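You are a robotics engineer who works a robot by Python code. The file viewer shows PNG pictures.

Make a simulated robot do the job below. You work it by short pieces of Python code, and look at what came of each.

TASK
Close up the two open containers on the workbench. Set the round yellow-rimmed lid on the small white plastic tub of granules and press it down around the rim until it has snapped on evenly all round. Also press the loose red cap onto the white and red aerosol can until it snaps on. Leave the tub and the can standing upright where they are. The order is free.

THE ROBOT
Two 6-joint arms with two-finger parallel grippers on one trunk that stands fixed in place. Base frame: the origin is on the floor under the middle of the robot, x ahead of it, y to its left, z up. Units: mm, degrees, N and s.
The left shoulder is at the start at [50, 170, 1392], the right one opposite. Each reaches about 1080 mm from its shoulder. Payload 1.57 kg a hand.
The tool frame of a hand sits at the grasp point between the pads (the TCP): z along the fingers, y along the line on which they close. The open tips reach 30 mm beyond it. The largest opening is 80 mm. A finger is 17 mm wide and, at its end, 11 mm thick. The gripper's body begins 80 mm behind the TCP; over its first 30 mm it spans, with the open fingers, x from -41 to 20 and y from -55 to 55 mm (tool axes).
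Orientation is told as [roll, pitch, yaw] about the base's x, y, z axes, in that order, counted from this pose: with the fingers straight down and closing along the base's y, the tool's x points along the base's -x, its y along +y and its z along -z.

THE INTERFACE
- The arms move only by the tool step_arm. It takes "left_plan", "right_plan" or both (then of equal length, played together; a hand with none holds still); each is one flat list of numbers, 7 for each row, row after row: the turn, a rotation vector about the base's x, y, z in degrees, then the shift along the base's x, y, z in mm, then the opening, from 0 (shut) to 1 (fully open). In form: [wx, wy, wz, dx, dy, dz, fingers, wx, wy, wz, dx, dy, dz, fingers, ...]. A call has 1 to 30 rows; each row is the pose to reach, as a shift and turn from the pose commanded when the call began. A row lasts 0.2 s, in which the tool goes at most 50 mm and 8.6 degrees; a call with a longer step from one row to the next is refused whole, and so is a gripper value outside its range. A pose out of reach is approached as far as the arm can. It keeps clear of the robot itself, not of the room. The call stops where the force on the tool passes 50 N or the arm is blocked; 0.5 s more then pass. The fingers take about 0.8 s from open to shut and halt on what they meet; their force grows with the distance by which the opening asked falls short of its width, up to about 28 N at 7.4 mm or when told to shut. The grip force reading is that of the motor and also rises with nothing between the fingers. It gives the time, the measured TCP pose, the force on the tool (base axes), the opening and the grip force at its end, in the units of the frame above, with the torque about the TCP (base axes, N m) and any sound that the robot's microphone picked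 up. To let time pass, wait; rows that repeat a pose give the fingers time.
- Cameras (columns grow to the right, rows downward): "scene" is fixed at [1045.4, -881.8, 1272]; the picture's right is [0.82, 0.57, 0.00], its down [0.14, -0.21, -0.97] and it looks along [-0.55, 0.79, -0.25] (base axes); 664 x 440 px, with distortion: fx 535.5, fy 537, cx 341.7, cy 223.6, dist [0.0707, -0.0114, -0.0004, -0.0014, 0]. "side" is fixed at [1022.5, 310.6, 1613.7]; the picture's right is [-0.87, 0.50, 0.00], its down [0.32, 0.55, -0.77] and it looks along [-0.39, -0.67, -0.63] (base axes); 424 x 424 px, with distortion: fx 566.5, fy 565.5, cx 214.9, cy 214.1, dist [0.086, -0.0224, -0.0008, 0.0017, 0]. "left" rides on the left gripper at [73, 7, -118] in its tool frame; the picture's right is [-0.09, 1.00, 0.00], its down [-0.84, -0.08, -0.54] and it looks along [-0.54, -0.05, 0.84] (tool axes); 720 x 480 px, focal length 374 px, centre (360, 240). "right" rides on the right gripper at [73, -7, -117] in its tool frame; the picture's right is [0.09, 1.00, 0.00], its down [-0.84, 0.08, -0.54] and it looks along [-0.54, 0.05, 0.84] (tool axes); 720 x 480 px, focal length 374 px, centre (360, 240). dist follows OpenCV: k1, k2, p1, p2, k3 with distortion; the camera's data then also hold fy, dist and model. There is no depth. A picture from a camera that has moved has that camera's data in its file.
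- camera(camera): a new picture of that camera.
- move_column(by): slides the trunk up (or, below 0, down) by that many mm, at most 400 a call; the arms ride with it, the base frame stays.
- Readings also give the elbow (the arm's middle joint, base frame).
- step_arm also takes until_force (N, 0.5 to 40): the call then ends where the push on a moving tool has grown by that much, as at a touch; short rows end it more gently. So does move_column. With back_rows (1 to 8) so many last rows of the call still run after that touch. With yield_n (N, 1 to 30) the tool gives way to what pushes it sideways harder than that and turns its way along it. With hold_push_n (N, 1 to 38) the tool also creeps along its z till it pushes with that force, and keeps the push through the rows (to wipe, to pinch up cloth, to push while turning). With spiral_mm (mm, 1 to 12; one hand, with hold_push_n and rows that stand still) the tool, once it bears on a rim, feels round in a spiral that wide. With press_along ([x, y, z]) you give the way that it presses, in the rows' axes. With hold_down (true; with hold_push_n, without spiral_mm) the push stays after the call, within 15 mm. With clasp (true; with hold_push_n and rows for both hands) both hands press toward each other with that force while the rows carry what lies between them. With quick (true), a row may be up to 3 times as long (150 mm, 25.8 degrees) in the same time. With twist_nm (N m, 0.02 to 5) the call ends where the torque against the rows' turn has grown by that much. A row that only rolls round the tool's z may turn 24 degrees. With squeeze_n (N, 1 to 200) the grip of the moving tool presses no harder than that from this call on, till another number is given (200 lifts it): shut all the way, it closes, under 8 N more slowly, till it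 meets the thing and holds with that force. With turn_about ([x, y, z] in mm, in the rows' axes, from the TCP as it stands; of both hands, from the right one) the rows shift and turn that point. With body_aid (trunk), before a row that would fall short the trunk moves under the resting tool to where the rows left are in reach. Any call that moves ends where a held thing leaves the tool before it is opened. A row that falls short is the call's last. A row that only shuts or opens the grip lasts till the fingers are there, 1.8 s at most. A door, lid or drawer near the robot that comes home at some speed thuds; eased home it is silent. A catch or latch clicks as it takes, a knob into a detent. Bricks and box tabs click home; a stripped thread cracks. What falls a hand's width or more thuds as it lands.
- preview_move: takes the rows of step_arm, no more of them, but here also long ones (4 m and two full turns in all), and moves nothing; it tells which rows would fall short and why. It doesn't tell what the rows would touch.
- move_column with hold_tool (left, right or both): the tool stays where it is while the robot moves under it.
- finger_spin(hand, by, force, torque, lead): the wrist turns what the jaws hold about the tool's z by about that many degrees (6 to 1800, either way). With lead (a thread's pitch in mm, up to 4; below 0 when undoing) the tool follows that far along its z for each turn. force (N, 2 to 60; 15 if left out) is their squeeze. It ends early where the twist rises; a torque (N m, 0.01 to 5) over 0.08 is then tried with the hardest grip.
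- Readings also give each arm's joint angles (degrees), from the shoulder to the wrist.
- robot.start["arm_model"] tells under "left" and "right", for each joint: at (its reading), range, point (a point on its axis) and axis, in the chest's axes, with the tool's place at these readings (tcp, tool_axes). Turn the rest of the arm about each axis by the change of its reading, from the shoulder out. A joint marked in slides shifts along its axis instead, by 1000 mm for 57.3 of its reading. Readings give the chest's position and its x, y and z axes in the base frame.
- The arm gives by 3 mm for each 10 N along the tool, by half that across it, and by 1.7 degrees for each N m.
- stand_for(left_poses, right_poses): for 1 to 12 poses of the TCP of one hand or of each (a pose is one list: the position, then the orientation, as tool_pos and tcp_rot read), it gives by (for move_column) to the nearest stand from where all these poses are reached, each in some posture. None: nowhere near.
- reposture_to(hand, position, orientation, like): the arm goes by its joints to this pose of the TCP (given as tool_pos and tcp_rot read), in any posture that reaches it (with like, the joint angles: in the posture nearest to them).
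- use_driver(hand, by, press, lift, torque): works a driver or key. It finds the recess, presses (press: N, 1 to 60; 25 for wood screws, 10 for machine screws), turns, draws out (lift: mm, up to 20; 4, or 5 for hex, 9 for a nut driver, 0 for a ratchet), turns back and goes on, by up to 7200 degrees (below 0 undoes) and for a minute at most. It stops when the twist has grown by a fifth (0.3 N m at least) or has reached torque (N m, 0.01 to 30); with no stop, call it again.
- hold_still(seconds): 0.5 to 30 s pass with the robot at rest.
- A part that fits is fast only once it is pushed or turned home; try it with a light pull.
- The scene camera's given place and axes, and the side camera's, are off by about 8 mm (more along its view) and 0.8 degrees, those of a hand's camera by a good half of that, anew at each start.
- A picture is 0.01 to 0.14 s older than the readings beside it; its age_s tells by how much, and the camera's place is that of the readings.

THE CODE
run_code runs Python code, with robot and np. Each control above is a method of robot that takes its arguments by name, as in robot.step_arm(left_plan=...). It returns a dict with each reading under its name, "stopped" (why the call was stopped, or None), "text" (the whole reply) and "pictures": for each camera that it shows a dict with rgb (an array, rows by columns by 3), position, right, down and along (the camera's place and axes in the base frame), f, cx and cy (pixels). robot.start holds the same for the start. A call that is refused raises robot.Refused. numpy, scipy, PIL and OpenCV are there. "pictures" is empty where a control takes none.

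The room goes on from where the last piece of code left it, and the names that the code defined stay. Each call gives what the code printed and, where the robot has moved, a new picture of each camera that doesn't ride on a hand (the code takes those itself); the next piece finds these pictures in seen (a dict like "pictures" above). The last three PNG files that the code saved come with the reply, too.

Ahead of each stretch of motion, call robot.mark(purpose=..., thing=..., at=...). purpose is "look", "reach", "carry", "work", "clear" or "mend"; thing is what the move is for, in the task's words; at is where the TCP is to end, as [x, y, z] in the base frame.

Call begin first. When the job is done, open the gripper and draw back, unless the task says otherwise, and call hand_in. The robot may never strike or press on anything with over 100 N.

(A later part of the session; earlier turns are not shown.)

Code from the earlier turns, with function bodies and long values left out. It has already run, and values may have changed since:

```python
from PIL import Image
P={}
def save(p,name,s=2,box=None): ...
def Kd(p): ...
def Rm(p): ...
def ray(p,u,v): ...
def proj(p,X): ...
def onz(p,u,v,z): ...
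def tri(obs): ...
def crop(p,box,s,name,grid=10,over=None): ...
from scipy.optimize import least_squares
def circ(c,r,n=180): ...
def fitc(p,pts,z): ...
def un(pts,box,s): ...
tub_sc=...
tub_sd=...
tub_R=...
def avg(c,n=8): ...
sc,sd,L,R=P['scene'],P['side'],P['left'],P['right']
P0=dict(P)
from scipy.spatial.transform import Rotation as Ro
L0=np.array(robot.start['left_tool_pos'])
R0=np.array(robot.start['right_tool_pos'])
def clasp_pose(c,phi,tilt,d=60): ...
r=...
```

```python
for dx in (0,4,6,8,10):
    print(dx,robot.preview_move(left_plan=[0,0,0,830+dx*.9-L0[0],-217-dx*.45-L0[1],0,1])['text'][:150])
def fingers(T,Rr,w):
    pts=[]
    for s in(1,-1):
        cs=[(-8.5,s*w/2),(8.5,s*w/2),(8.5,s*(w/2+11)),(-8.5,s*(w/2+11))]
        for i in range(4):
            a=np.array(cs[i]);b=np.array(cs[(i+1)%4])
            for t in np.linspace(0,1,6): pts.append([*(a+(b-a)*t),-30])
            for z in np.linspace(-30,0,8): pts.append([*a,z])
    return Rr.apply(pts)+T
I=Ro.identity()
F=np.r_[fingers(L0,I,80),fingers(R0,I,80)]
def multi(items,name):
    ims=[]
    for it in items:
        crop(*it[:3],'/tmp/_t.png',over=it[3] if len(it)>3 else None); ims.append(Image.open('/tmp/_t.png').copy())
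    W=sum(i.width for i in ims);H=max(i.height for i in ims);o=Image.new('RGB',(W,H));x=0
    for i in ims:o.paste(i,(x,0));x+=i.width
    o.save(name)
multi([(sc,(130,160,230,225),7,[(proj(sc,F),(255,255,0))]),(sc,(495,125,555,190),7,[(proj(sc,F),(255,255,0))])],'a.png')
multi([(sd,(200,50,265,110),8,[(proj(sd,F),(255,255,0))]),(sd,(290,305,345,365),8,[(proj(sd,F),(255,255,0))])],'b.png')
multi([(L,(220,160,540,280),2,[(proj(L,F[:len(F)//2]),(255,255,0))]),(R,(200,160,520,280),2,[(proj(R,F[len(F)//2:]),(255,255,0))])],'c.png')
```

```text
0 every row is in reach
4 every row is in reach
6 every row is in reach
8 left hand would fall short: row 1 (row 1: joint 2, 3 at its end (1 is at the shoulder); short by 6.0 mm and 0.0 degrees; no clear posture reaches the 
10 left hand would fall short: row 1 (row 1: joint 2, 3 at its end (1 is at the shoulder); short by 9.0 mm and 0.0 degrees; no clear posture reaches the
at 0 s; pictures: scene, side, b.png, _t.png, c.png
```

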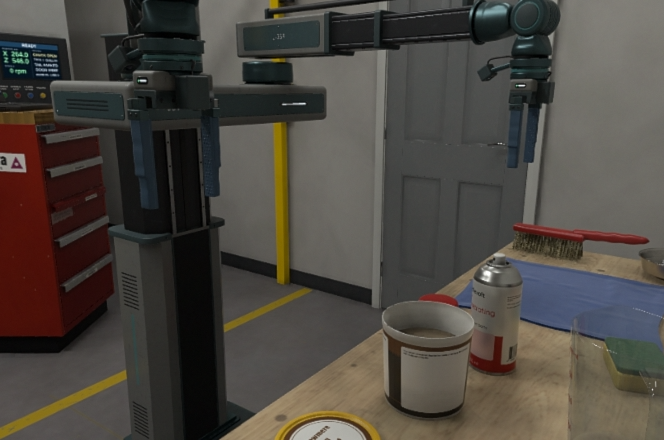

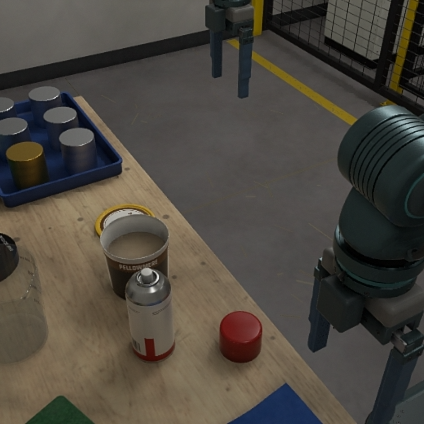

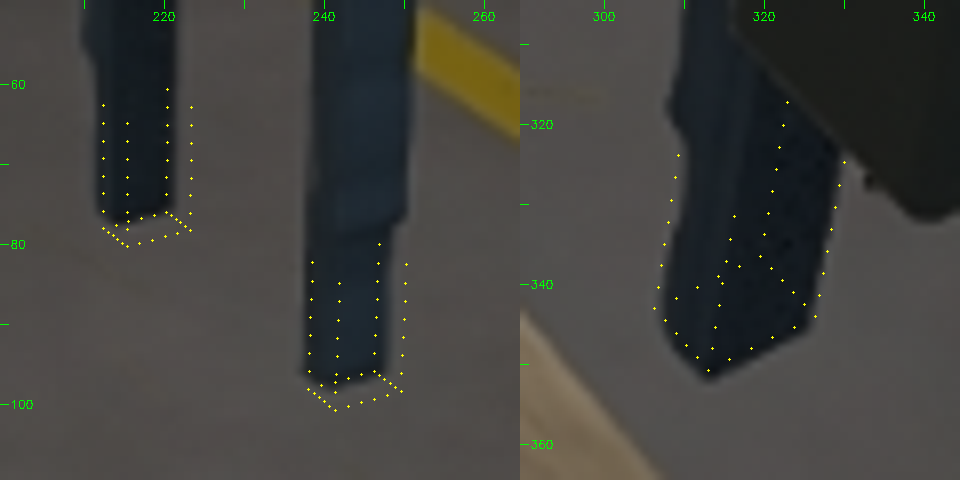

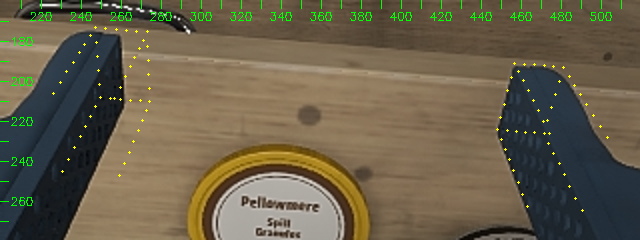

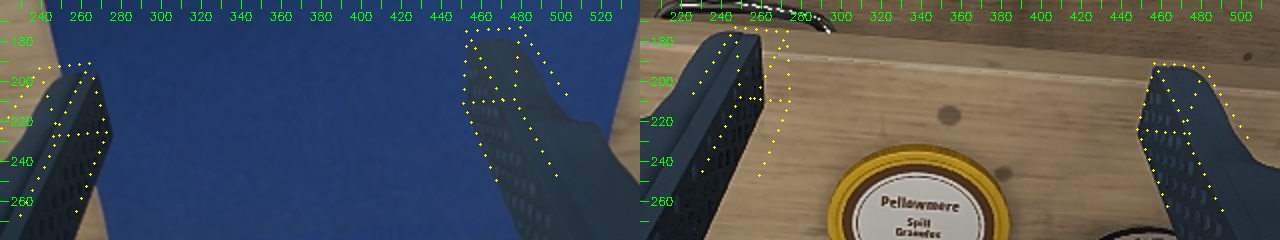

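```python
cmd={'left':dict(p=L0.copy(),R=Ro.identity(),g=1.0),'right':dict(p=R0.copy(),R=Ro.identity(),g=1.0)}
LOG=[]
def rep(r):
    LOG.append((dict(left=cmd['left']['p'].copy(),right=cmd['right']['p'].copy()),{k:v for k,v in r.items() if k!='pictures'}))
    print(r['text']); print('cmd',np.round(cmd['left']['p'],1),np.round(cmd['right']['p'],1))
def prof(n,ramp=0.3):
    t=(np.arange(n)+.5)/n; v=np.minimum(1,np.minimum(t,1-t)/ramp); v=np.sin(v*np.pi/2); s=np.cumsum(v); return s/s[-1]
def rows(h,xy=None,yaw=None,g=None,n=8):
    c=cmd[h]; d=np.zeros(3)
    if xy is not None: d[:2]=np.array(xy)-c['p'][:2]
    w=np.zeros(3)
    if yaw is not None: w[2]=yaw-c['R'].as_euler('xyz',degrees=True)[2]
    g1=c['g'] if g is None else g
    return [[*(w*s),*(d*s),c['g']+(g1-c['g'])*s] for s in prof(n)]
def go(left=None,right=None,preview=False,**kw):
    a={}
    if left is not None: a['left_plan']=[float(x) for r in left for x in r]
    if right is not None: a['right_plan']=[float(x) for r in right for x in r]
    t=robot.preview_move(**a)['text']
    if preview or 'every row is in reach' not in t:
        print('PREVIEW:',t); return None
    r=robot.step_arm(**a,**kw)
    for h,pl in(('left',left),('right',right)):
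        if pl is not None:
            e=pl[-1]; c=cmd[h]; c['p']=c['p']+np.array(e[3:6]); c['R']=Ro.from_rotvec(e[:3],degrees=True)*c['R']; c['g']=e[6]
    rep(r); return r
def col(by,**kw):
    r=robot.move_column(by=float(by),**kw)
    for h in cmd: cmd[h]['p']=cmd[h]['p']+[0,0,by]
    rep(r); return r
SH=[dict(P=P0,cmd={h:dict(cmd[h]) for h in cmd},r={k:v for k,v in robot.start.items() if k!='pictures'})]
def shot(n=4):
    Q={c:avg(c,n) for c in['scene','side','left','right']}
    SH.append(dict(P=Q,cmd={h:dict(cmd[h]) for h in cmd},r=LOG[-1][1])); return Q
robot.mark(purpose='reach',thing='red cap',at=[711,-148,940])
r=go(left=rows('left',(711,-148),n=8))
Q=shot()
print(Q['left']['position'],Q['right']['position'])
crop(Q['left'],(0,0,720,480),1.8,'a.png',grid=20)
```

```text
t: 2.6
left_tool_pos: [711.9, -147.1, 1170.3]
left_tcp_rot: [0.0, 0.1, 0.0]
left_contact_force: [-0.5, 0.3, -0.7]
left_ft_torque: [-0.01, -0.02, 0.01]
left_grip_width: 79.9
left_grasp_force: 0.0
left_joint angles: [-25.5, 0.0, 7.6, 11.4, 0.0, -90.0, 25.5]
left_elbow: [621.6, -101.4, 1392.6]
right_tool_pos: [527.4, -493.1, 1169.3]
right_tcp_rot: [0.0, 0.0, 0.0]
right_contact_force: [-0.7, 0.7, -0.4]
right_ft_torque: [-0.02, 0.02, 0.0]
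right_grip_width: 79.7
right_grasp_force: 0.0
right_joint angles: [34.2, 0.0, 5.0, 5.0, 0.0, -90.1, -34.2]
right_elbow: [440.7, -434.1, 1391.9]
left joints allow a turn about the tool's z of: [190.0, -140.0]
trunk travel left (down, up): [-897.0, 73.0]
chest position: [1.4, -1.4, 1391.4]
chest axes: [[1.0, -0.0001, -0.0013], [0.0001, 1.0, 0.0009], [0.0013, -0.0009, 1.0]]
cmd [ 711.  -148.  1171.6] [ 527.6 -492.9 1169.4]
[ 638.9 -139.2 1287.8] [ 452.  -502.1 1289. ]
at 3 s; pictures: scene, side, a.png
```

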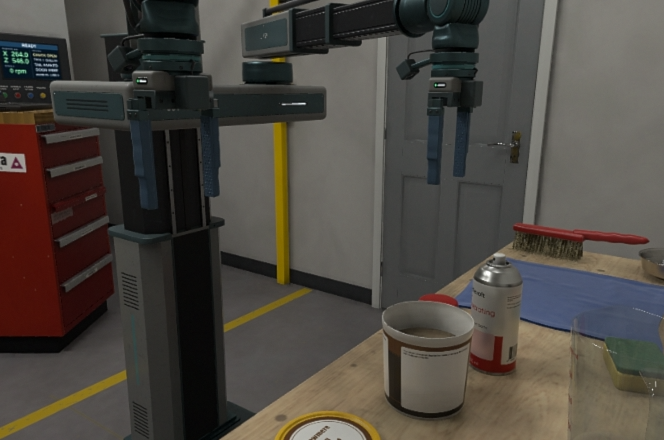

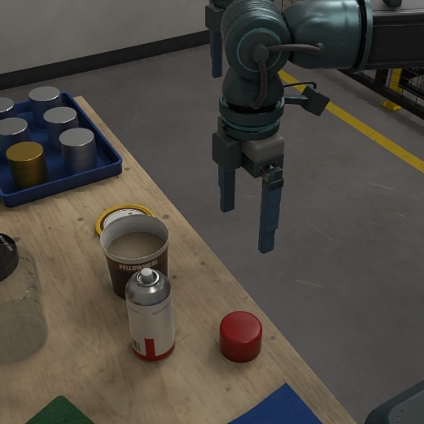

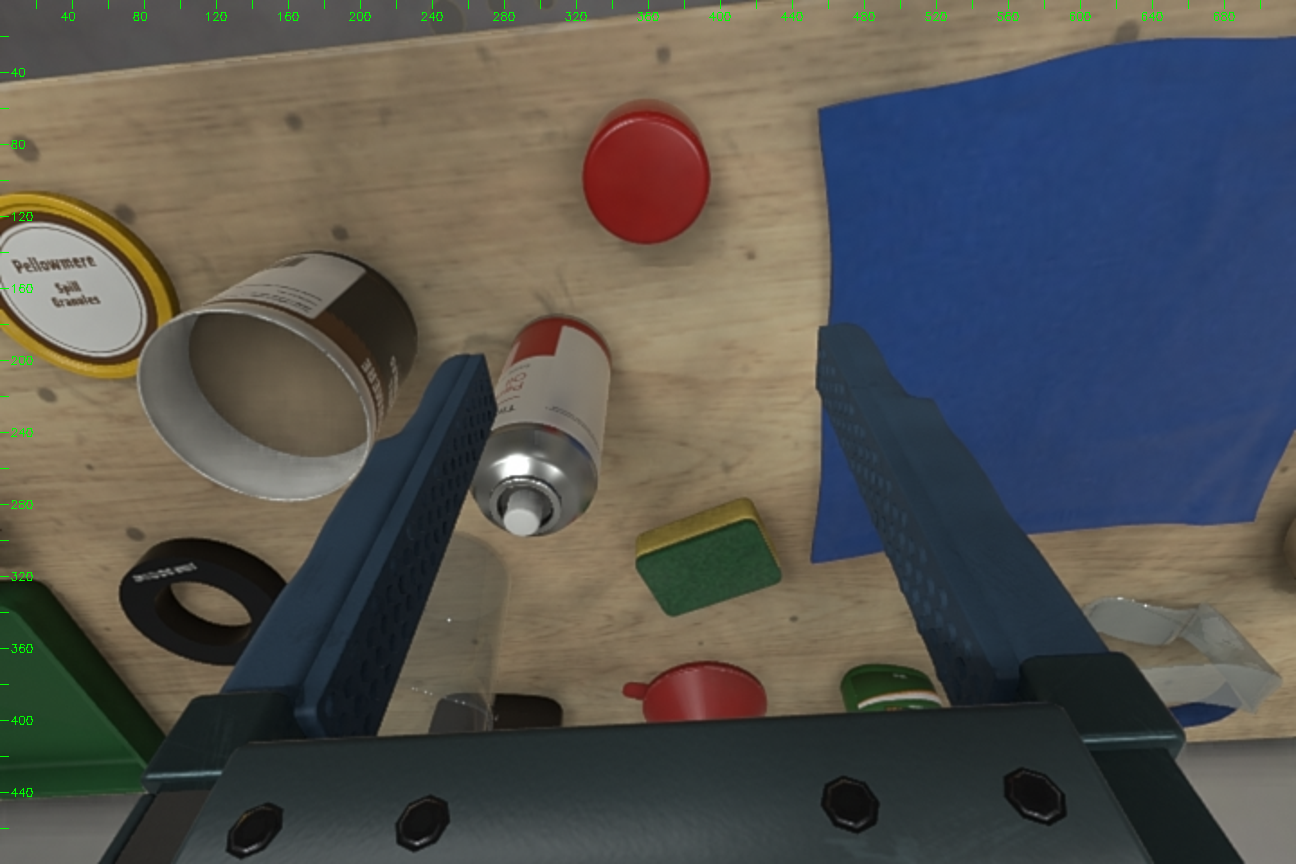

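```python
def multi(items,name,vert=False):
    import io
    ims=[]
    for it in items:
        b=io.BytesIO(); b.name='x.png'
        crop(*it[:3],b,over=it[3] if len(it)>3 else None); b.seek(0); ims.append(Image.open(b).copy())
    if vert:
        o=Image.new('RGB',(max(i.width for i in ims),sum(i.height for i in ims)));x=0
        for i in ims:o.paste(i,(0,x));x+=i.height
    else:
        o=Image.new('RGB',(sum(i.width for i in ims),max(i.height for i in ims)));x=0
        for i in ims:o.paste(i,(x,0));x+=i.width
    o.save(name)
def br(p,g=0.6):
    q=dict(p);q['rgb']=255*(np.asarray(p['rgb'],float)/255)**g;return q
multi([(br(Q['left']),(230,185,290,245),10),(br(Q['left']),(440,170,500,230),10)],'a.png')
multi([(br(R),(215,165,275,225),10),(br(R),(440,182,500,242),10)],'b.png')
multi([(br(sc),(130,180,230,220),6),(br(sc),(495,145,545,180),8),(br(Q['scene']),(418,160,475,195),8),(br(Q['side']),(210,190,290,260),7)],'c.png',vert=True)
```

```text
at 3 s; pictures: a.png, b.png, c.png
```

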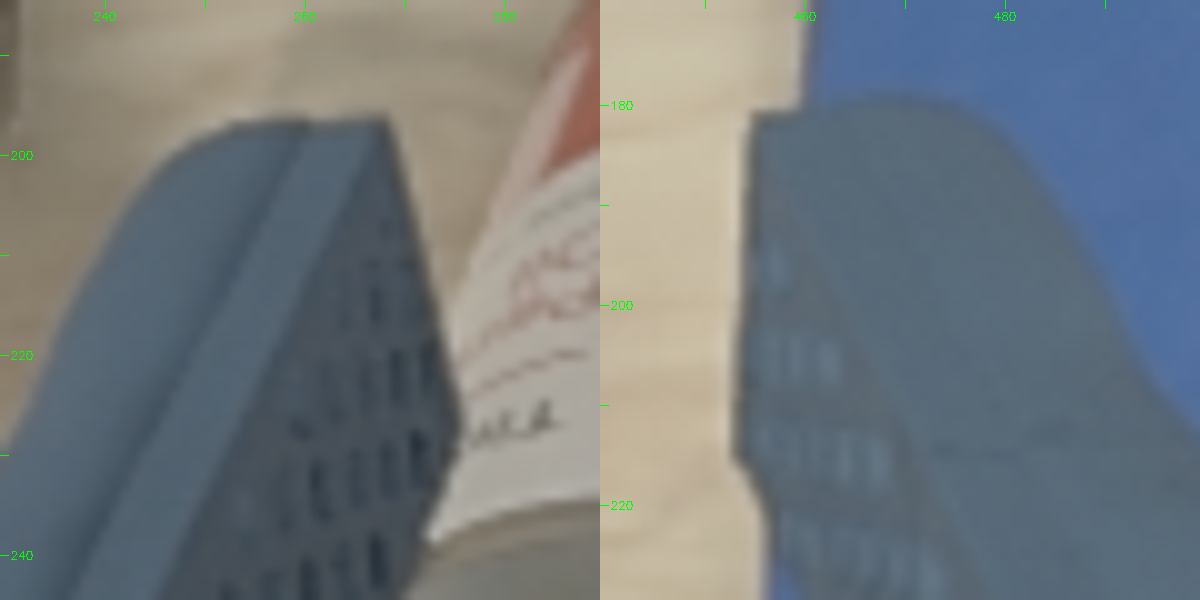

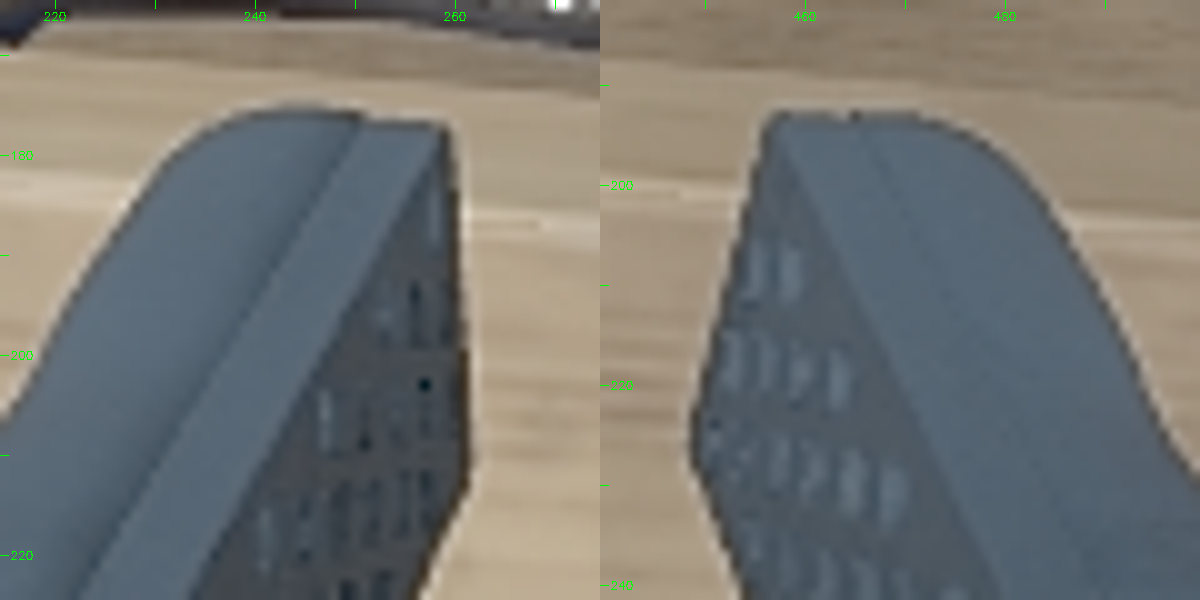

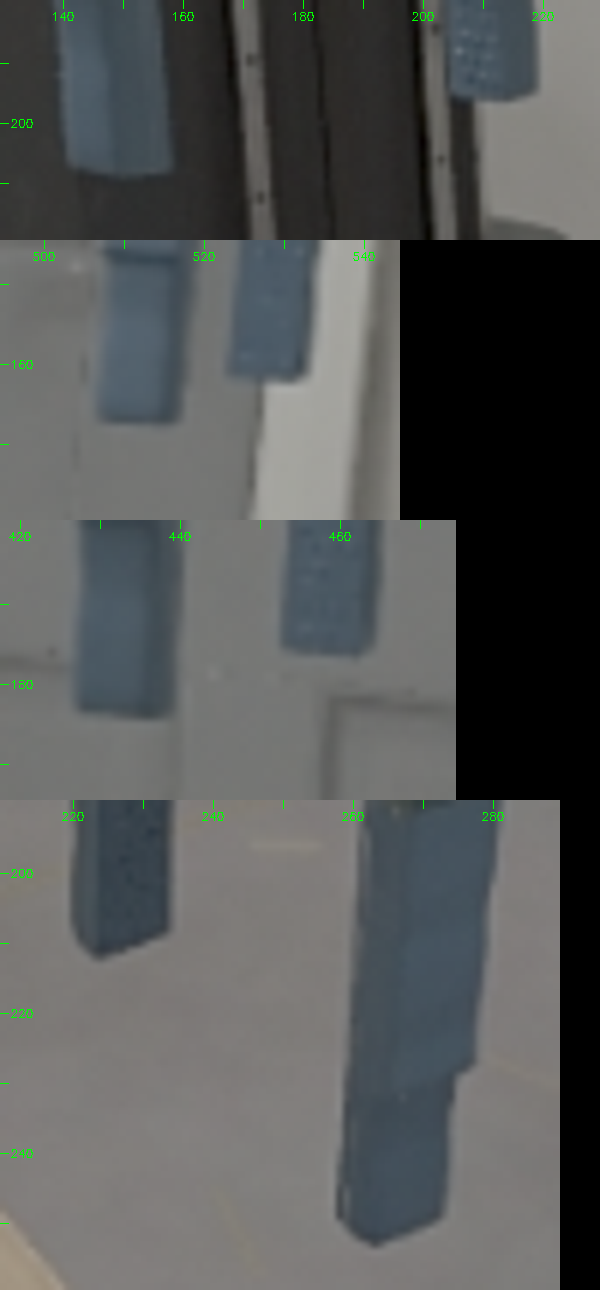

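```python
def blob(p,u,v,rad):
    g=np.asarray(p['rgb'],float)[...,0]
    for it in range(4):
        x0,y0=int(round(u)),int(round(v)); ys,xs=np.mgrid[max(0,y0-rad):y0+rad+1,max(0,x0-rad):x0+rad+1]
        w=g[ys,xs]; m=np.hypot(xs-u,ys-v)<=rad
        ring=(np.hypot(xs-u,ys-v)>rad-1.5)&m
        bg=np.median(w[ring]); lo=g[y0,x0]
        ww=np.clip((bg-w)/(bg-lo+1e-6)-.35,0,.5)*m
        u,v=(ww*xs).sum()/ww.sum(),(ww*ys).sum()/ww.sum()
    return u,v
KN={1:[(0,'scene',280.5,417,7),(0,'side',165.3,216.2,5),(0,'right',354.5,217.5,8),(1,'left',13.5,82.5,10)],
2:[(0,'side',272,337.5,4),(0,'right',645.3,230,5),(0,'left',102,12,7),(1,'left',368,30,7)],
3:[(0,'side',202.7,263,4),(0,'scene',353,364.5,5),(1,'left',163,67,7)],
4:[(0,'side',174,276.6,4),(1,'left',188.5,129,7)],
5:[(0,'right',381.3,246,0),(1,'left',68.3,118.3,0)],
6:[(0,'side',80,219,5),(0,'right',290.5,305.5,6),(1,'left',26,219,8)],
7:[(0,'right',290.5,363.5,6),(1,'left',75,296,7)],
8:[(1,'left',416.5,141.5,5),(0,'left',189,127,5),(0,'side',227.5,389,4)]}
KO=[]
def addk(k,l):
    for s,c,u,v,rad in l:
        uu,vv=blob(SH[s]['P'][c],u,v,rad) if rad else (u,v)
        KO.append((k,s,c,uu,vv))
for k,l in KN.items(): addk(k,l)
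TIP=[(0,'scene','right',-1,149.5,207.7),(0,'scene','right',1,211.9,195.3),(0,'scene','left',-1,511.8,167),(0,'scene','left',1,528,161.7),(1,'scene','left',-1,433,183.5),(1,'scene','left',1,458.5,175.8),(0,'side','right',-1,216.3,75.5),(0,'side','right',1,242.9,95.8),(0,'side','left',-1,316.3,344.5),(1,'side','left',-1,226.9,207.7),(1,'side','left',1,265.3,248.2)]
PAD={'left':[(1,-1,268.2,196),(-1,-1,275.8,228.5),(1,1,454.5,180.7),(-1,1,452.7,215)],'right':[(1,-1,259.5,176.7),(-1,-1,261.7,212.5),(1,1,456.5,192.8),(-1,1,448.3,227)]}
tub_L=un([(138,375),(155,330),(200,308),(260,306),(320,330),(360,375),(376,425),(360,470),(320,496),(270,498),(210,476),(160,428)],(0,0),1.8)
CIR=[('tub',0,'scene',tub_sc),('tub',0,'side',tub_sd),('tub',0,'right',tub_R),('tub',1,'left',tub_L)]
PT=[('noz',0,'scene',499,255),('noz',0,'side',146,271.3),('noz',1,'left',289.5,289.3)]
D=np.diag([-1.,1,-1])
def handpose(s,h):
    r=SH[s]['r']; return np.array(r[h+'_tool_pos'],float),Ro.from_euler('xyz',r[h+'_tcp_rot'],degrees=True).as_matrix()@D
M0={h:(np.array([73,7 if h=='left' else -7,-117.5]),Rm(P0[h])@D) for h in('left','right')}
for h in M0:
    U,_,Vt=np.linalg.svd(M0[h][1]); M0[h]=(M0[h][0],U@Vt)
def fproj(p,X):
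    Xc=(np.atleast_2d(X)-p['position'])@Rm(p).T; x=Xc[:,0]/Xc[:,2];y=Xc[:,1]/Xc[:,2]
    if 'dist' in p:
        k1,k2,p1,p2,k3=p['dist'];r2=x*x+y*y;f=1+k1*r2+k2*r2*r2
        x,y=x*f+2*p1*x*y+p2*(r2+2*x*x),y*f+p1*(r2+2*y*y)+2*p2*x*y
    return np.c_[p['f']*x+p['cx'],p.get('fy',p['f'])*y+p['cy']]
def hp(V,s,h):
    T,A=handpose(s,h); e=V.get((h,s),np.zeros(6)); return T+e[:3],Ro.from_rotvec(e[3:],degrees=True).as_matrix()@A
def cam(V,s,c):
    p=dict(SH[s]['P'][c]); e=V[c]; dR=Ro.from_rotvec(e[3:],degrees=True).as_matrix()
    if c in M0:
        T,A=hp(V,s,c); p['position']=T+A@(M0[c][0]+e[:3]); M=dR@M0[c][1]@A.T
    else:
        M=dR@Rm(p); p['position']=np.array(p['position'])+e[:3]
    p['right'],p['down'],p['along']=M; return p
def cdist(p,c,r,pts):
    q=fproj(p,circ(c,r,120)); pts=np.array(pts); i=np.argmin(((pts[:,None]-q[None])**2).sum(2),1)
    t=q[(i+1)%120]-q[i-1]; t/=np.linalg.norm(t,axis=1)[:,None]; d=pts-q[i]; return d[:,0]*t[:,1]-d[:,1]*t[:,0]
V={c:np.zeros(6) for c in P0}; V.update(zb=np.array([900.]),pad=np.array([8.]),tub=np.array([790,-350,1003,55.]),noz=np.array([830,-217,1058.]))
def BA():
    global V
    for s in range(len(SH)):
        for h in M0: V.setdefault((h,s),np.zeros(6))
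    for k,s,c,u,v in KO: V.setdefault(('k',k),onz(cam(V,s,c),u,v,900)[:2])
    keys=list(V); sz=np.cumsum([0]+[len(V[k]) for k in keys])
    def unp(x): return {k:x[sz[i]:sz[i+1]] for i,k in enumerate(keys)}
    def res(x,show=False):
        W=unp(x); C={}
        def cm(s,c):
            if (s,c) not in C: C[s,c]=cam(W,s,c)
            return C[s,c]
        o={}
        o['knot']=np.concatenate([(fproj(cm(s,c),np.r_[W['k',k],W['zb']])[0]-[u,v])/.4 for k,s,c,u,v in KO])
        l=[]
        for s,c,h,sg,u,v in TIP:
            T,A=hp(W,s,h); l.append((fproj(cm(s,c),T+A@[0,sg*(SH[s]['r'][h+'_grip_width']/2+5.2),30])[0]-[u,v])/.6)
        o['tip']=np.concatenate(l); l=[]
        for h in PAD:
            T,A=hp(W,0,h)
            for sx,sy,u,v in PAD[h]: l.append((fproj(cm(0,h),T+A@[sx*W['pad'][0],sy*40,30])[0]-[u,v])/.7)
        o['pad']=np.concatenate(l)
        o['cir']=np.concatenate([cdist(cm(s,c),W[n][:3],W[n][3],pts)/.9 for n,s,c,pts in CIR])
        o['pt']=np.concatenate([(fproj(cm(s,c),W[n])[0]-[u,v])/.6 for n,s,c,u,v in PT])
        o['cam']=np.concatenate([W[c]/([7]*3+[.6]*3 if c not in M0 else [4]*3+[.4]*3) for c in P0])
        o['hand']=np.concatenate([W[h,s]/([.7]*3+[.07]*3) for s in range(len(SH)) for h in M0])
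        if show: print({k:(round(float(np.sqrt(np.mean(v**2))),2),round(float(abs(v).max()),1)) for k,v in o.items()})
        return np.concatenate(list(o.values()))
    s=least_squares(res,np.concatenate([V[k] for k in keys]),method='lm'); res(s.x,True); V=unp(s.x)
    sd_=unp(np.sqrt(np.diag(np.linalg.pinv(s.jac.T@s.jac))))
    for k in keys:
        if isinstance(k,str): print(k,np.round(V[k],2),'+-',np.round(sd_[k],2))
BA()
multi([(cam(V,1,'left'),(310,45,410,145),6),(cam(V,1,'left'),(250,210,350,310),6)],'a.png')
```

```text
{'knot': (0.32, 0.9), 'tip': (0.43, 0.7), 'pad': (0.41, 1.0), 'cir': (1.08, 3.9), 'pt': (0.17, 0.2), 'cam': (0.93, 2.5), 'hand': (0.37, 0.9)}
scene [  5.88 -17.54  -1.36  -0.56   0.5    0.54] +- [2.71 1.53 2.37 0.18 0.17 0.13]
side [-3.14 -7.85 -8.97  0.04 -0.3   0.23] +- [2.02 1.4  2.57 0.14 0.13 0.13]
left [ 2.44 -0.32 -0.25 -0.42  0.1   0.18] +- [0.54 0.42 0.51 0.16 0.13 0.1 ]
right [-0.82  0.81  8.62  0.37 -0.17 -0.17] +- [0.44 0.4  0.52 0.15 0.13 0.11]
zb [899.39] +- [0.8]
pad [8.22] +- [0.12]
tub [ 786.68 -346.14 1004.54   55.05] +- [0.76 0.66 0.72 0.21]
noz [ 823.95 -214.87 1057.9 ] +- [0.79 0.72 0.84]
at 3 s; pictures: a.png
```

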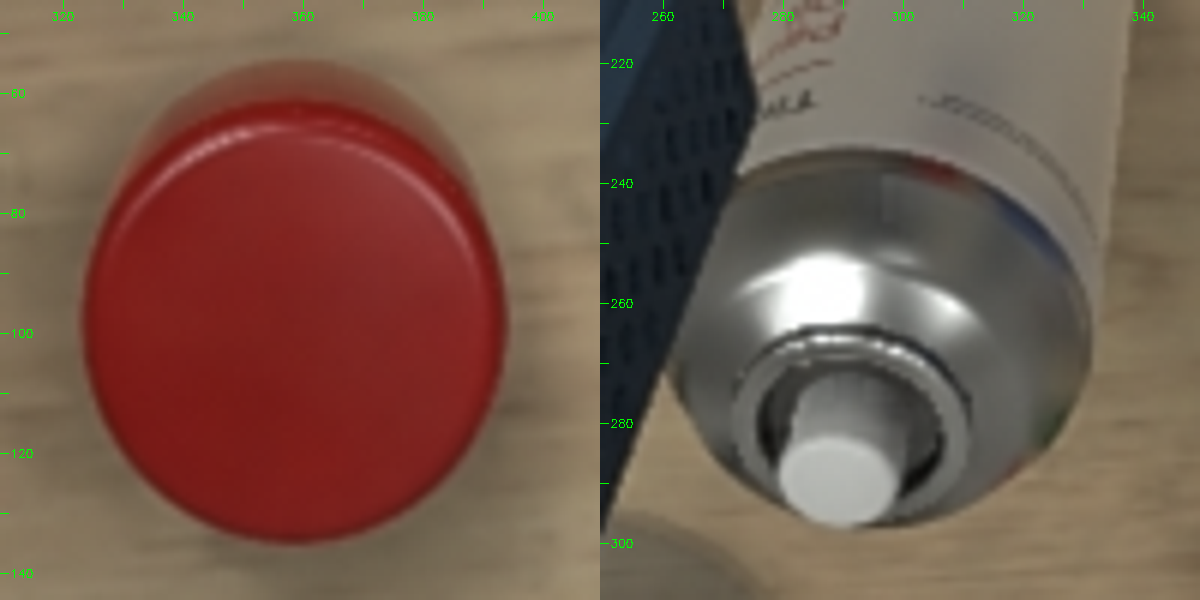

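```python
capT_L=un([(83,320),(100,415),(160,495),(230,535),(295,545),(370,530),(440,485),(492,405),(508,320)],(310,45),6)
capB_L=un([(170,112),(230,71),(295,58),(360,70),(420,108)],(310,45),6)
capT_s=un([(702,672),(725,635),(765,611),(805,605),(850,615),(890,643),(908,680)],(80,190),5)
capB_s=un([(703,805),(730,842),(770,860),(805,864),(850,855),(885,830),(903,795)],(80,190),5)
capT_R=un([(990,258),(1015,281),(1050,287),(1100,273),(1140,243),(1157,205),(1148,175)],(280,210),3)
capB_R=un([(930,195),(930,160),(960,123),(1000,103),(1040,99),(1070,109)],(280,210),3)
sh_L=un([(140,178),(200,152),(260,147),(330,160),(400,197),(460,258),(490,330)],(250,210),6)
sh_s=un([(232,520),(265,558),(310,577),(350,579),(400,563),(440,528)],(80,190),5)
sh_c=un([(856,160),(885,178),(930,188),(975,191),(1020,186),(1047,174)],(260,240),4)
lidw_R=un([(190,440),(225,335),(330,245),(480,214),(620,240),(740,325),(786,450),(745,580),(640,660),(500,690),(360,660),(240,570)],(285,222),9)
lidT_R=un([(78,440),(110,570),(210,690),(350,755),(500,775),(650,750),(780,680),(870,570),(901,450)],(285,222),9)
lidB_R=un([(200,200),(320,120),(480,89),(640,115),(780,195)],(285,222),9)
lidT_c=un([(66,390),(150,265),(300,165),(450,118),(600,105),(750,120),(900,170),(1050,275),(1125,385)],(268,400),10)
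lidT_s=un([(83,350),(115,255),(220,165),(350,112),(490,93),(620,110),(740,170),(795,235)],(88,196),12)
lidw_c=un([(212,392),(290,290),(430,217),(600,192),(760,215),(900,285),(985,390)],(268,400),10)
lidw_s=un([(182,350),(215,265),(330,182),(480,153),(600,168),(680,205)],(88,196),12)
CIR+=[('capT',1,'left',capT_L),('capB',1,'left',capB_L),('capT',0,'side',capT_s),('capB',0,'side',capB_s),('capT',0,'right',capT_R),('capB',0,'right',capB_R),('sh',1,'left',sh_L),('sh',0,'side',sh_s),('sh',0,'scene',sh_c),
('lidw',0,'right',lidw_R),('lidw',0,'scene',lidw_c),('lidw',0,'side',lidw_s),('lidT',0,'right',lidT_R),('lidT',0,'scene',lidT_c),('lidT',0,'side',lidT_s)]
V.update(capT=np.array([708,-148,943,28.]),capB=np.array([708,-148,900,28.]),sh=np.array([824,-215,1020,28.]),lidw=np.array([745,-500,907,43.]),lidT=np.array([745,-500,907,58.]))
BA()
print(fitc(cam(V,0,'right'),lidB_R,V['zb'][0]))
```

```text
{'knot': (0.3, 0.7), 'tip': (0.39, 0.8), 'pad': (0.38, 0.9), 'cir': (0.68, 4.0), 'pt': (0.26, 0.4), 'cam': (0.92, 2.5), 'hand': (0.37, 0.8)}
scene [  6.02 -17.44  -0.7   -0.51   0.51   0.57] +- [2.59 1.49 2.27 0.17 0.16 0.13]
side [-3.15 -7.93 -8.34  0.07 -0.3   0.21] +- [1.95 1.35 2.45 0.13 0.13 0.13]
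left [ 2.51 -0.27 -0.12 -0.38  0.11  0.18] +- [0.53 0.41 0.5  0.15 0.13 0.1 ]
right [-0.78  0.86  8.57  0.37 -0.15 -0.2 ] +- [0.43 0.39 0.51 0.14 0.12 0.1 ]
zb [899.31] +- [0.79]
pad [8.22] +- [0.12]
tub [ 786.77 -346.13 1004.6    55.08] +- [0.75 0.65 0.71 0.21]
noz [ 824.01 -214.85 1057.96] +- [0.78 0.72 0.83]
capT [ 709.41 -149.64  942.07   31.23] +- [0.79 0.64 1.03 0.33]
capB [ 709.31 -150.19  898.01   31.58] +- [0.89 0.76 1.31 0.51]
sh [ 824.07 -215.42 1024.07   30.92] +- [0.75 0.75 0.99 0.57]
lidw [ 749.22 -497.33  906.97   41.93] +- [1.02 0.84 0.94 0.35]
lidT [ 749.79 -497.73  908.21   57.08] +- [1.05 0.85 1.06 0.55]
(array([ 745.6, -496.5,   53.2]), 0.09)
at 3 s; pictures: none, as the robot has not moved
```

```python
robot.mark(purpose='reach',thing='red cap',at=[709.4,-149.8,942])
r=col(-228)
Q=shot()
crop(Q['left'],(0,0,720,480),1.8,'a.png',grid=20)
crop(Q['right'],(0,0,720,480),1.8,'b.png',grid=20)
```

```text
t: 5.7
left_tool_pos: [711.1, -147.3, 942.0]
left_tcp_rot: [0.0, 0.1, 0.0]
left_contact_force: [0.4, 0.2, 0.0]
left_ft_torque: [-0.02, 0.01, 0.03]
left_grip_width: 79.9
left_grasp_force: 0.0
left_joint angles: [-25.6, 0.0, 7.6, 11.4, 0.0, -90.0, 25.5]
left_elbow: [621.2, -102.6, 1164.9]
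right_tool_pos: [526.7, -492.7, 942.8]
right_tcp_rot: [0.0, 0.0, 0.0]
right_contact_force: [-0.7, -0.4, 0.0]
right_ft_torque: [0.0, -0.02, 0.01]
right_grip_width: 79.7
right_grasp_force: 0.1
right_joint angles: [34.1, 0.0, 5.0, 5.0, 0.0, -90.1, -34.1]
right_elbow: [442.5, -433.7, 1164.9]
trunk travel left (down, up): [-669.0, 301.0]
chest position: [1.7, -0.3, 1162.5]
chest axes: [[1.0, 0.0, -0.0012], [0.0, 1.0, 0.0009], [0.0012, -0.0009, 1.0]]
cmd [ 711.  -148.   943.6] [ 527.6 -492.9  941.4]
at 6 s; pictures: scene, side, a.png, b.png
```

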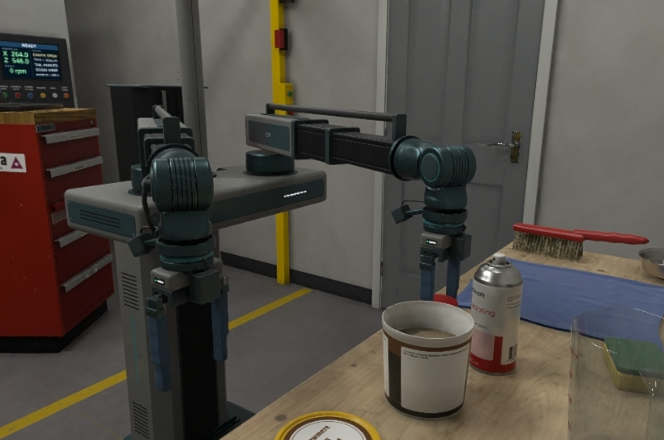

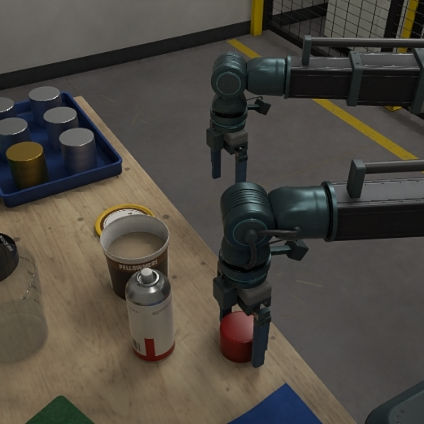

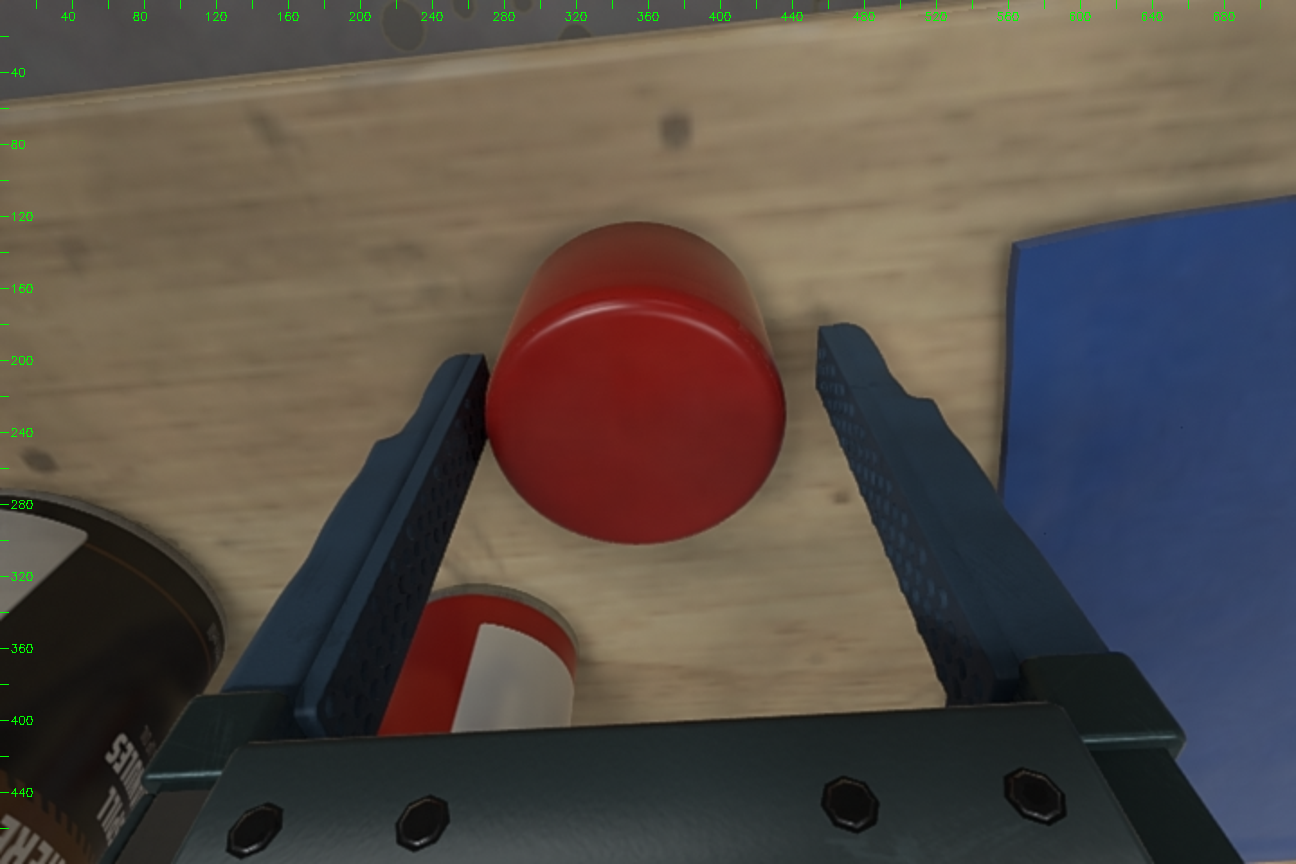

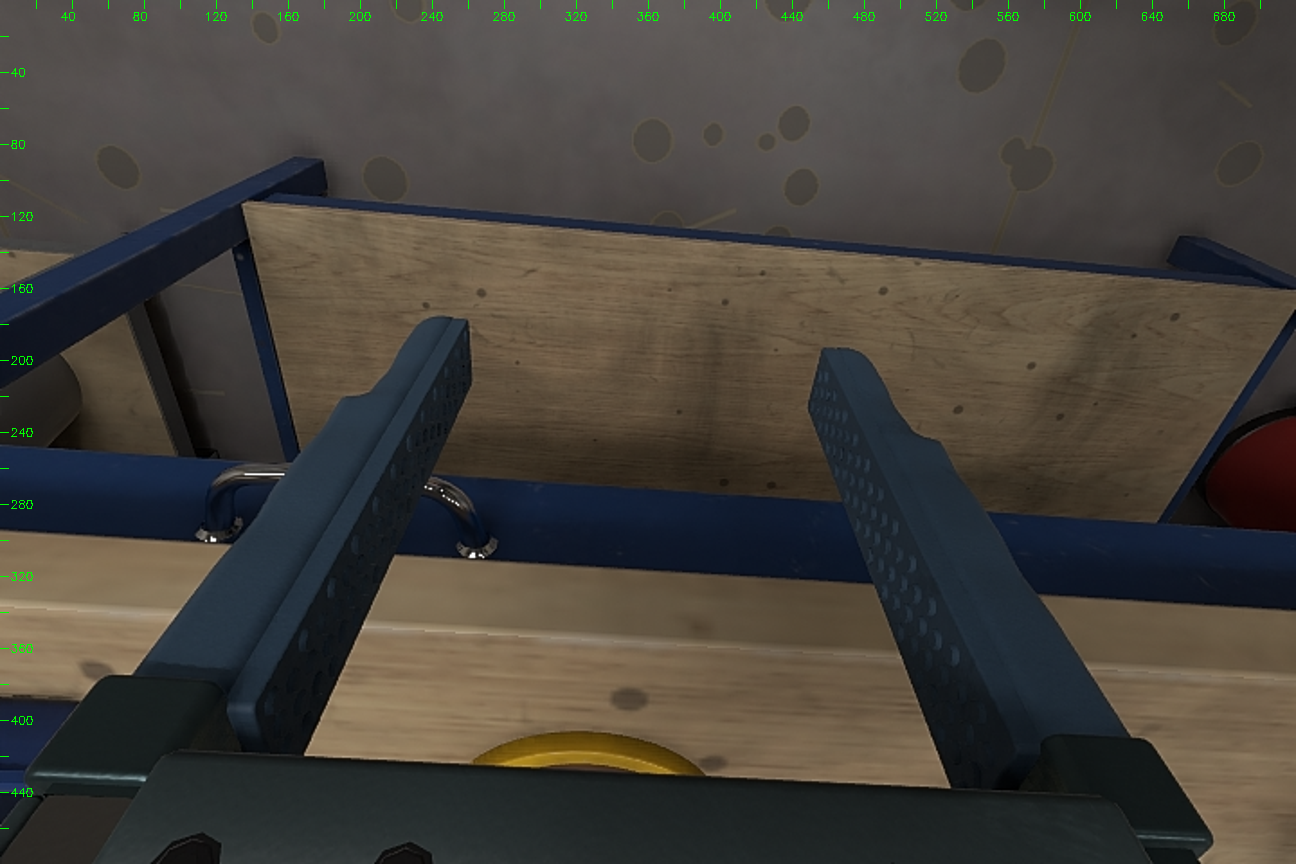

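```python
addk(2,[(2,'left',375,72,14)]);addk(8,[(2,'left',467,276,7)]);addk(4,[(2,'left',21.5,255.5,14)]);addk(1,[(2,'right',349,388,14)])
capT_2=un([(486,420),(505,478),(560,526),(640,545),(715,527),(768,476),(787,410)],(0,0),1.8)
capB_2=un([(545,265),(585,233),(637,221),(690,233),(730,265)],(0,0),1.8)
CIR+=[('capT',2,'left',capT_2),('capB',2,'left',capB_2)]
BA(); print(hp(V,2,'left')[0],hp(V,2,'right')[0])
```

```text
{'knot': (0.32, 0.8), 'tip': (0.41, 0.7), 'pad': (0.48, 1.1), 'cir': (0.68, 4.0), 'pt': (0.26, 0.4), 'cam': (0.93, 2.7), 'hand': (0.39, 1.1)}
scene [  7.49 -18.59  -0.56  -0.49   0.55   0.58] +- [2.44 1.29 2.2  0.17 0.16 0.12]
side [-2.85 -7.45 -7.19  0.12 -0.26  0.15] +- [1.88 1.27 2.19 0.11 0.12 0.12]
left [ 2.9  -0.29 -0.23 -0.28  0.09  0.18] +- [0.44 0.35 0.47 0.13 0.11 0.09]
right [-0.62  1.01  8.49  0.41 -0.1  -0.21] +- [0.41 0.38 0.49 0.13 0.12 0.1 ]
zb [898.41] +- [0.57]
pad [8.24] +- [0.12]
tub [ 787.32 -346.69 1004.08   55.17] +- [0.61 0.54 0.58 0.2 ]
noz [ 824.6  -215.26 1057.54] +- [0.68 0.66 0.75]
capT [ 709.98 -150.03  941.48   31.25] +- [0.59 0.44 0.73 0.22]
capB [ 709.82 -150.36  896.54   31.21] +- [0.67 0.5  1.08 0.43]
sh [ 824.66 -215.83 1023.59   30.98] +- [0.64 0.69 0.91 0.57]
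lidw [ 749.82 -498.13  906.18   42.03] +- [0.86 0.68 0.79 0.35]
lidT [ 750.41 -498.53  907.46   57.19] +- [0.89 0.69 0.93 0.54]
[ 710.65015538 -146.88346155  942.78264243] [ 526.82082781 -492.44183277  942.99343673]
at 6 s; pictures: none, as the robot has not moved
```

```python
pl=[[0,0,0,-.35,-1.6,0,.9],[0,0,0,-.7,-3.2,0,.7],[0,0,0,-.7,-3.2,0,0],[0,0,0,-.7,-3.2,0,0]]
r=go(left=pl)
if 56<r['left_grip_width']<66:
    robot.mark(purpose='carry',thing='red cap',at=[824.6,-215.5,1066])
    r=col(172)
    r=go(left=rows('left',cmd['left']['p'][:2]+[824.6-709.9,-215.5+150.1],n=6))
Q=shot()
crop(Q['left'],(0,0,720,480),1.8,'a.png',grid=20)
multi([(Q['scene'],(450,180,560,310),6),(Q['side'],(100,200,200,330),6)],'b.png')
```

```text
t: 6.8
left_tool_pos: [710.4, -149.8, 943.0]
left_tcp_rot: [-0.2, 0.0, 0.0]
left_contact_force: [-0.6, -0.2, 0.6]
left_mean force: [-0.42, 0.21, 0.74]
left_ft_torque: [0.02, 0.06, -0.04]
left_grip_width: 64.9
left_grasp_force: 28.2
left_joint angles: [-25.7, 0.0, 7.6, 11.4, 0.1, -89.9, 25.7]
left_elbow: [620.9, -102.0, 1165.5]
right_tool_pos: [526.9, -494.7, 943.6]
right_tcp_rot: [0.0, 0.0, 0.0]
right_contact_force: [-0.2, -0.3, -0.2]
right_mean force: [0.22, 0.34, -0.22]
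right_ft_torque: [-0.02, -0.01, 0.0]
right_grip_width: 79.7
right_grasp_force: 0.1
right_joint angles: [34.2, 0.0, 5.0, 5.0, 0.0, -90.1, -34.2]
right_elbow: [440.6, -440.9, 1167.4]
left joints allow a turn about the tool's z of: [190.0, -140.0]
trunk travel left (down, up): [-669.0, 301.0]
chest position: [1.7, -0.3, 1162.6]
chest axes: [[1.0, 0.0, -0.0012], [0.0, 1.0, 0.001], [0.0012, -0.001, 1.0]]
cmd [ 710.3 -151.2  943.6] [ 527.6 -492.9  941.4]
t: 9.3
left_tool_pos: [711.5, -149.0, 1114.5]
left_tcp_rot: [-0.2, 0.0, 0.0]
left_contact_force: [0.2, -1.2, 0.6]
left_ft_torque: [-0.01, 0.02, 0.0]
left_grip_width: 64.9
left_grasp_force: 28.5
left_joint angles: [-25.7, 0.0, 7.6, 11.4, 0.1, -89.8, 25.7]
left_elbow: [618.7, -105.0, 1334.6]
right_tool_pos: [526.3, -493.5, 1113.4]
right_tcp_rot: [0.0, 0.0, 0.0]
right_contact_force: [-0.2, -0.7, 0.3]
right_ft_torque: [0.0, 0.0, 0.01]
right_grip_width: 79.7
right_grasp_force: 0.0
right_joint angles: [34.2, 0.0, 5.0, 5.0, 0.0, -90.1, -34.2]
right_elbow: [442.0, -437.2, 1335.0]
trunk travel left (down, up): [-841.0, 129.0]
chest position: [1.9, -1.6, 1335.6]
chest axes: [[1.0, 0.0, -0.0013], [0.0, 1.0, 0.001], [0.0013, -0.001, 1.0]]
cmd [ 710.3 -151.2 1115.6] [ 527.6 -492.9 1113.4]
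t: 11.1
left_tool_pos: [824.4, -214.3, 1114.2]
left_tcp_rot: [-0.2, 0.0, 0.0]
left_contact_force: [-0.6, 0.0, -0.2]
left_ft_torque: [-0.04, 0.02, -0.01]
left_grip_width: 64.9
left_grasp_force: 28.0
left_joint angles: [-26.3, 0.0, 12.9, 13.6, 0.1, -89.9, 26.3]
left_elbow: [737.6, -166.3, 1337.4]
right_tool_pos: [526.2, -493.5, 1113.3]
right_tcp_rot: [0.0, 0.0, 0.0]
right_contact_force: [0.2, 0.2, -1.3]
right_ft_torque: [-0.01, -0.02, -0.04]
right_grip_width: 79.7
right_grasp_force: 0.0
right_joint angles: [34.2, 0.0, 5.0, 5.0, 0.0, -90.0, -34.2]
right_elbow: [441.8, -434.6, 1334.0]
left joints allow a turn about the tool's z of: [190.0, -140.0]
trunk travel left (down, up): [-841.0, 129.0]
chest position: [2.1, -1.8, 1335.6]
chest axes: [[1.0, 0.0, -0.0015], [0.0, 1.0, 0.0011], [0.0015, -0.0011, 1.0]]
cmd [ 825.  -216.6 1115.6] [ 527.6 -492.9 1113.4]
at 11 s; pictures: scene, side, a.png, b.png
```

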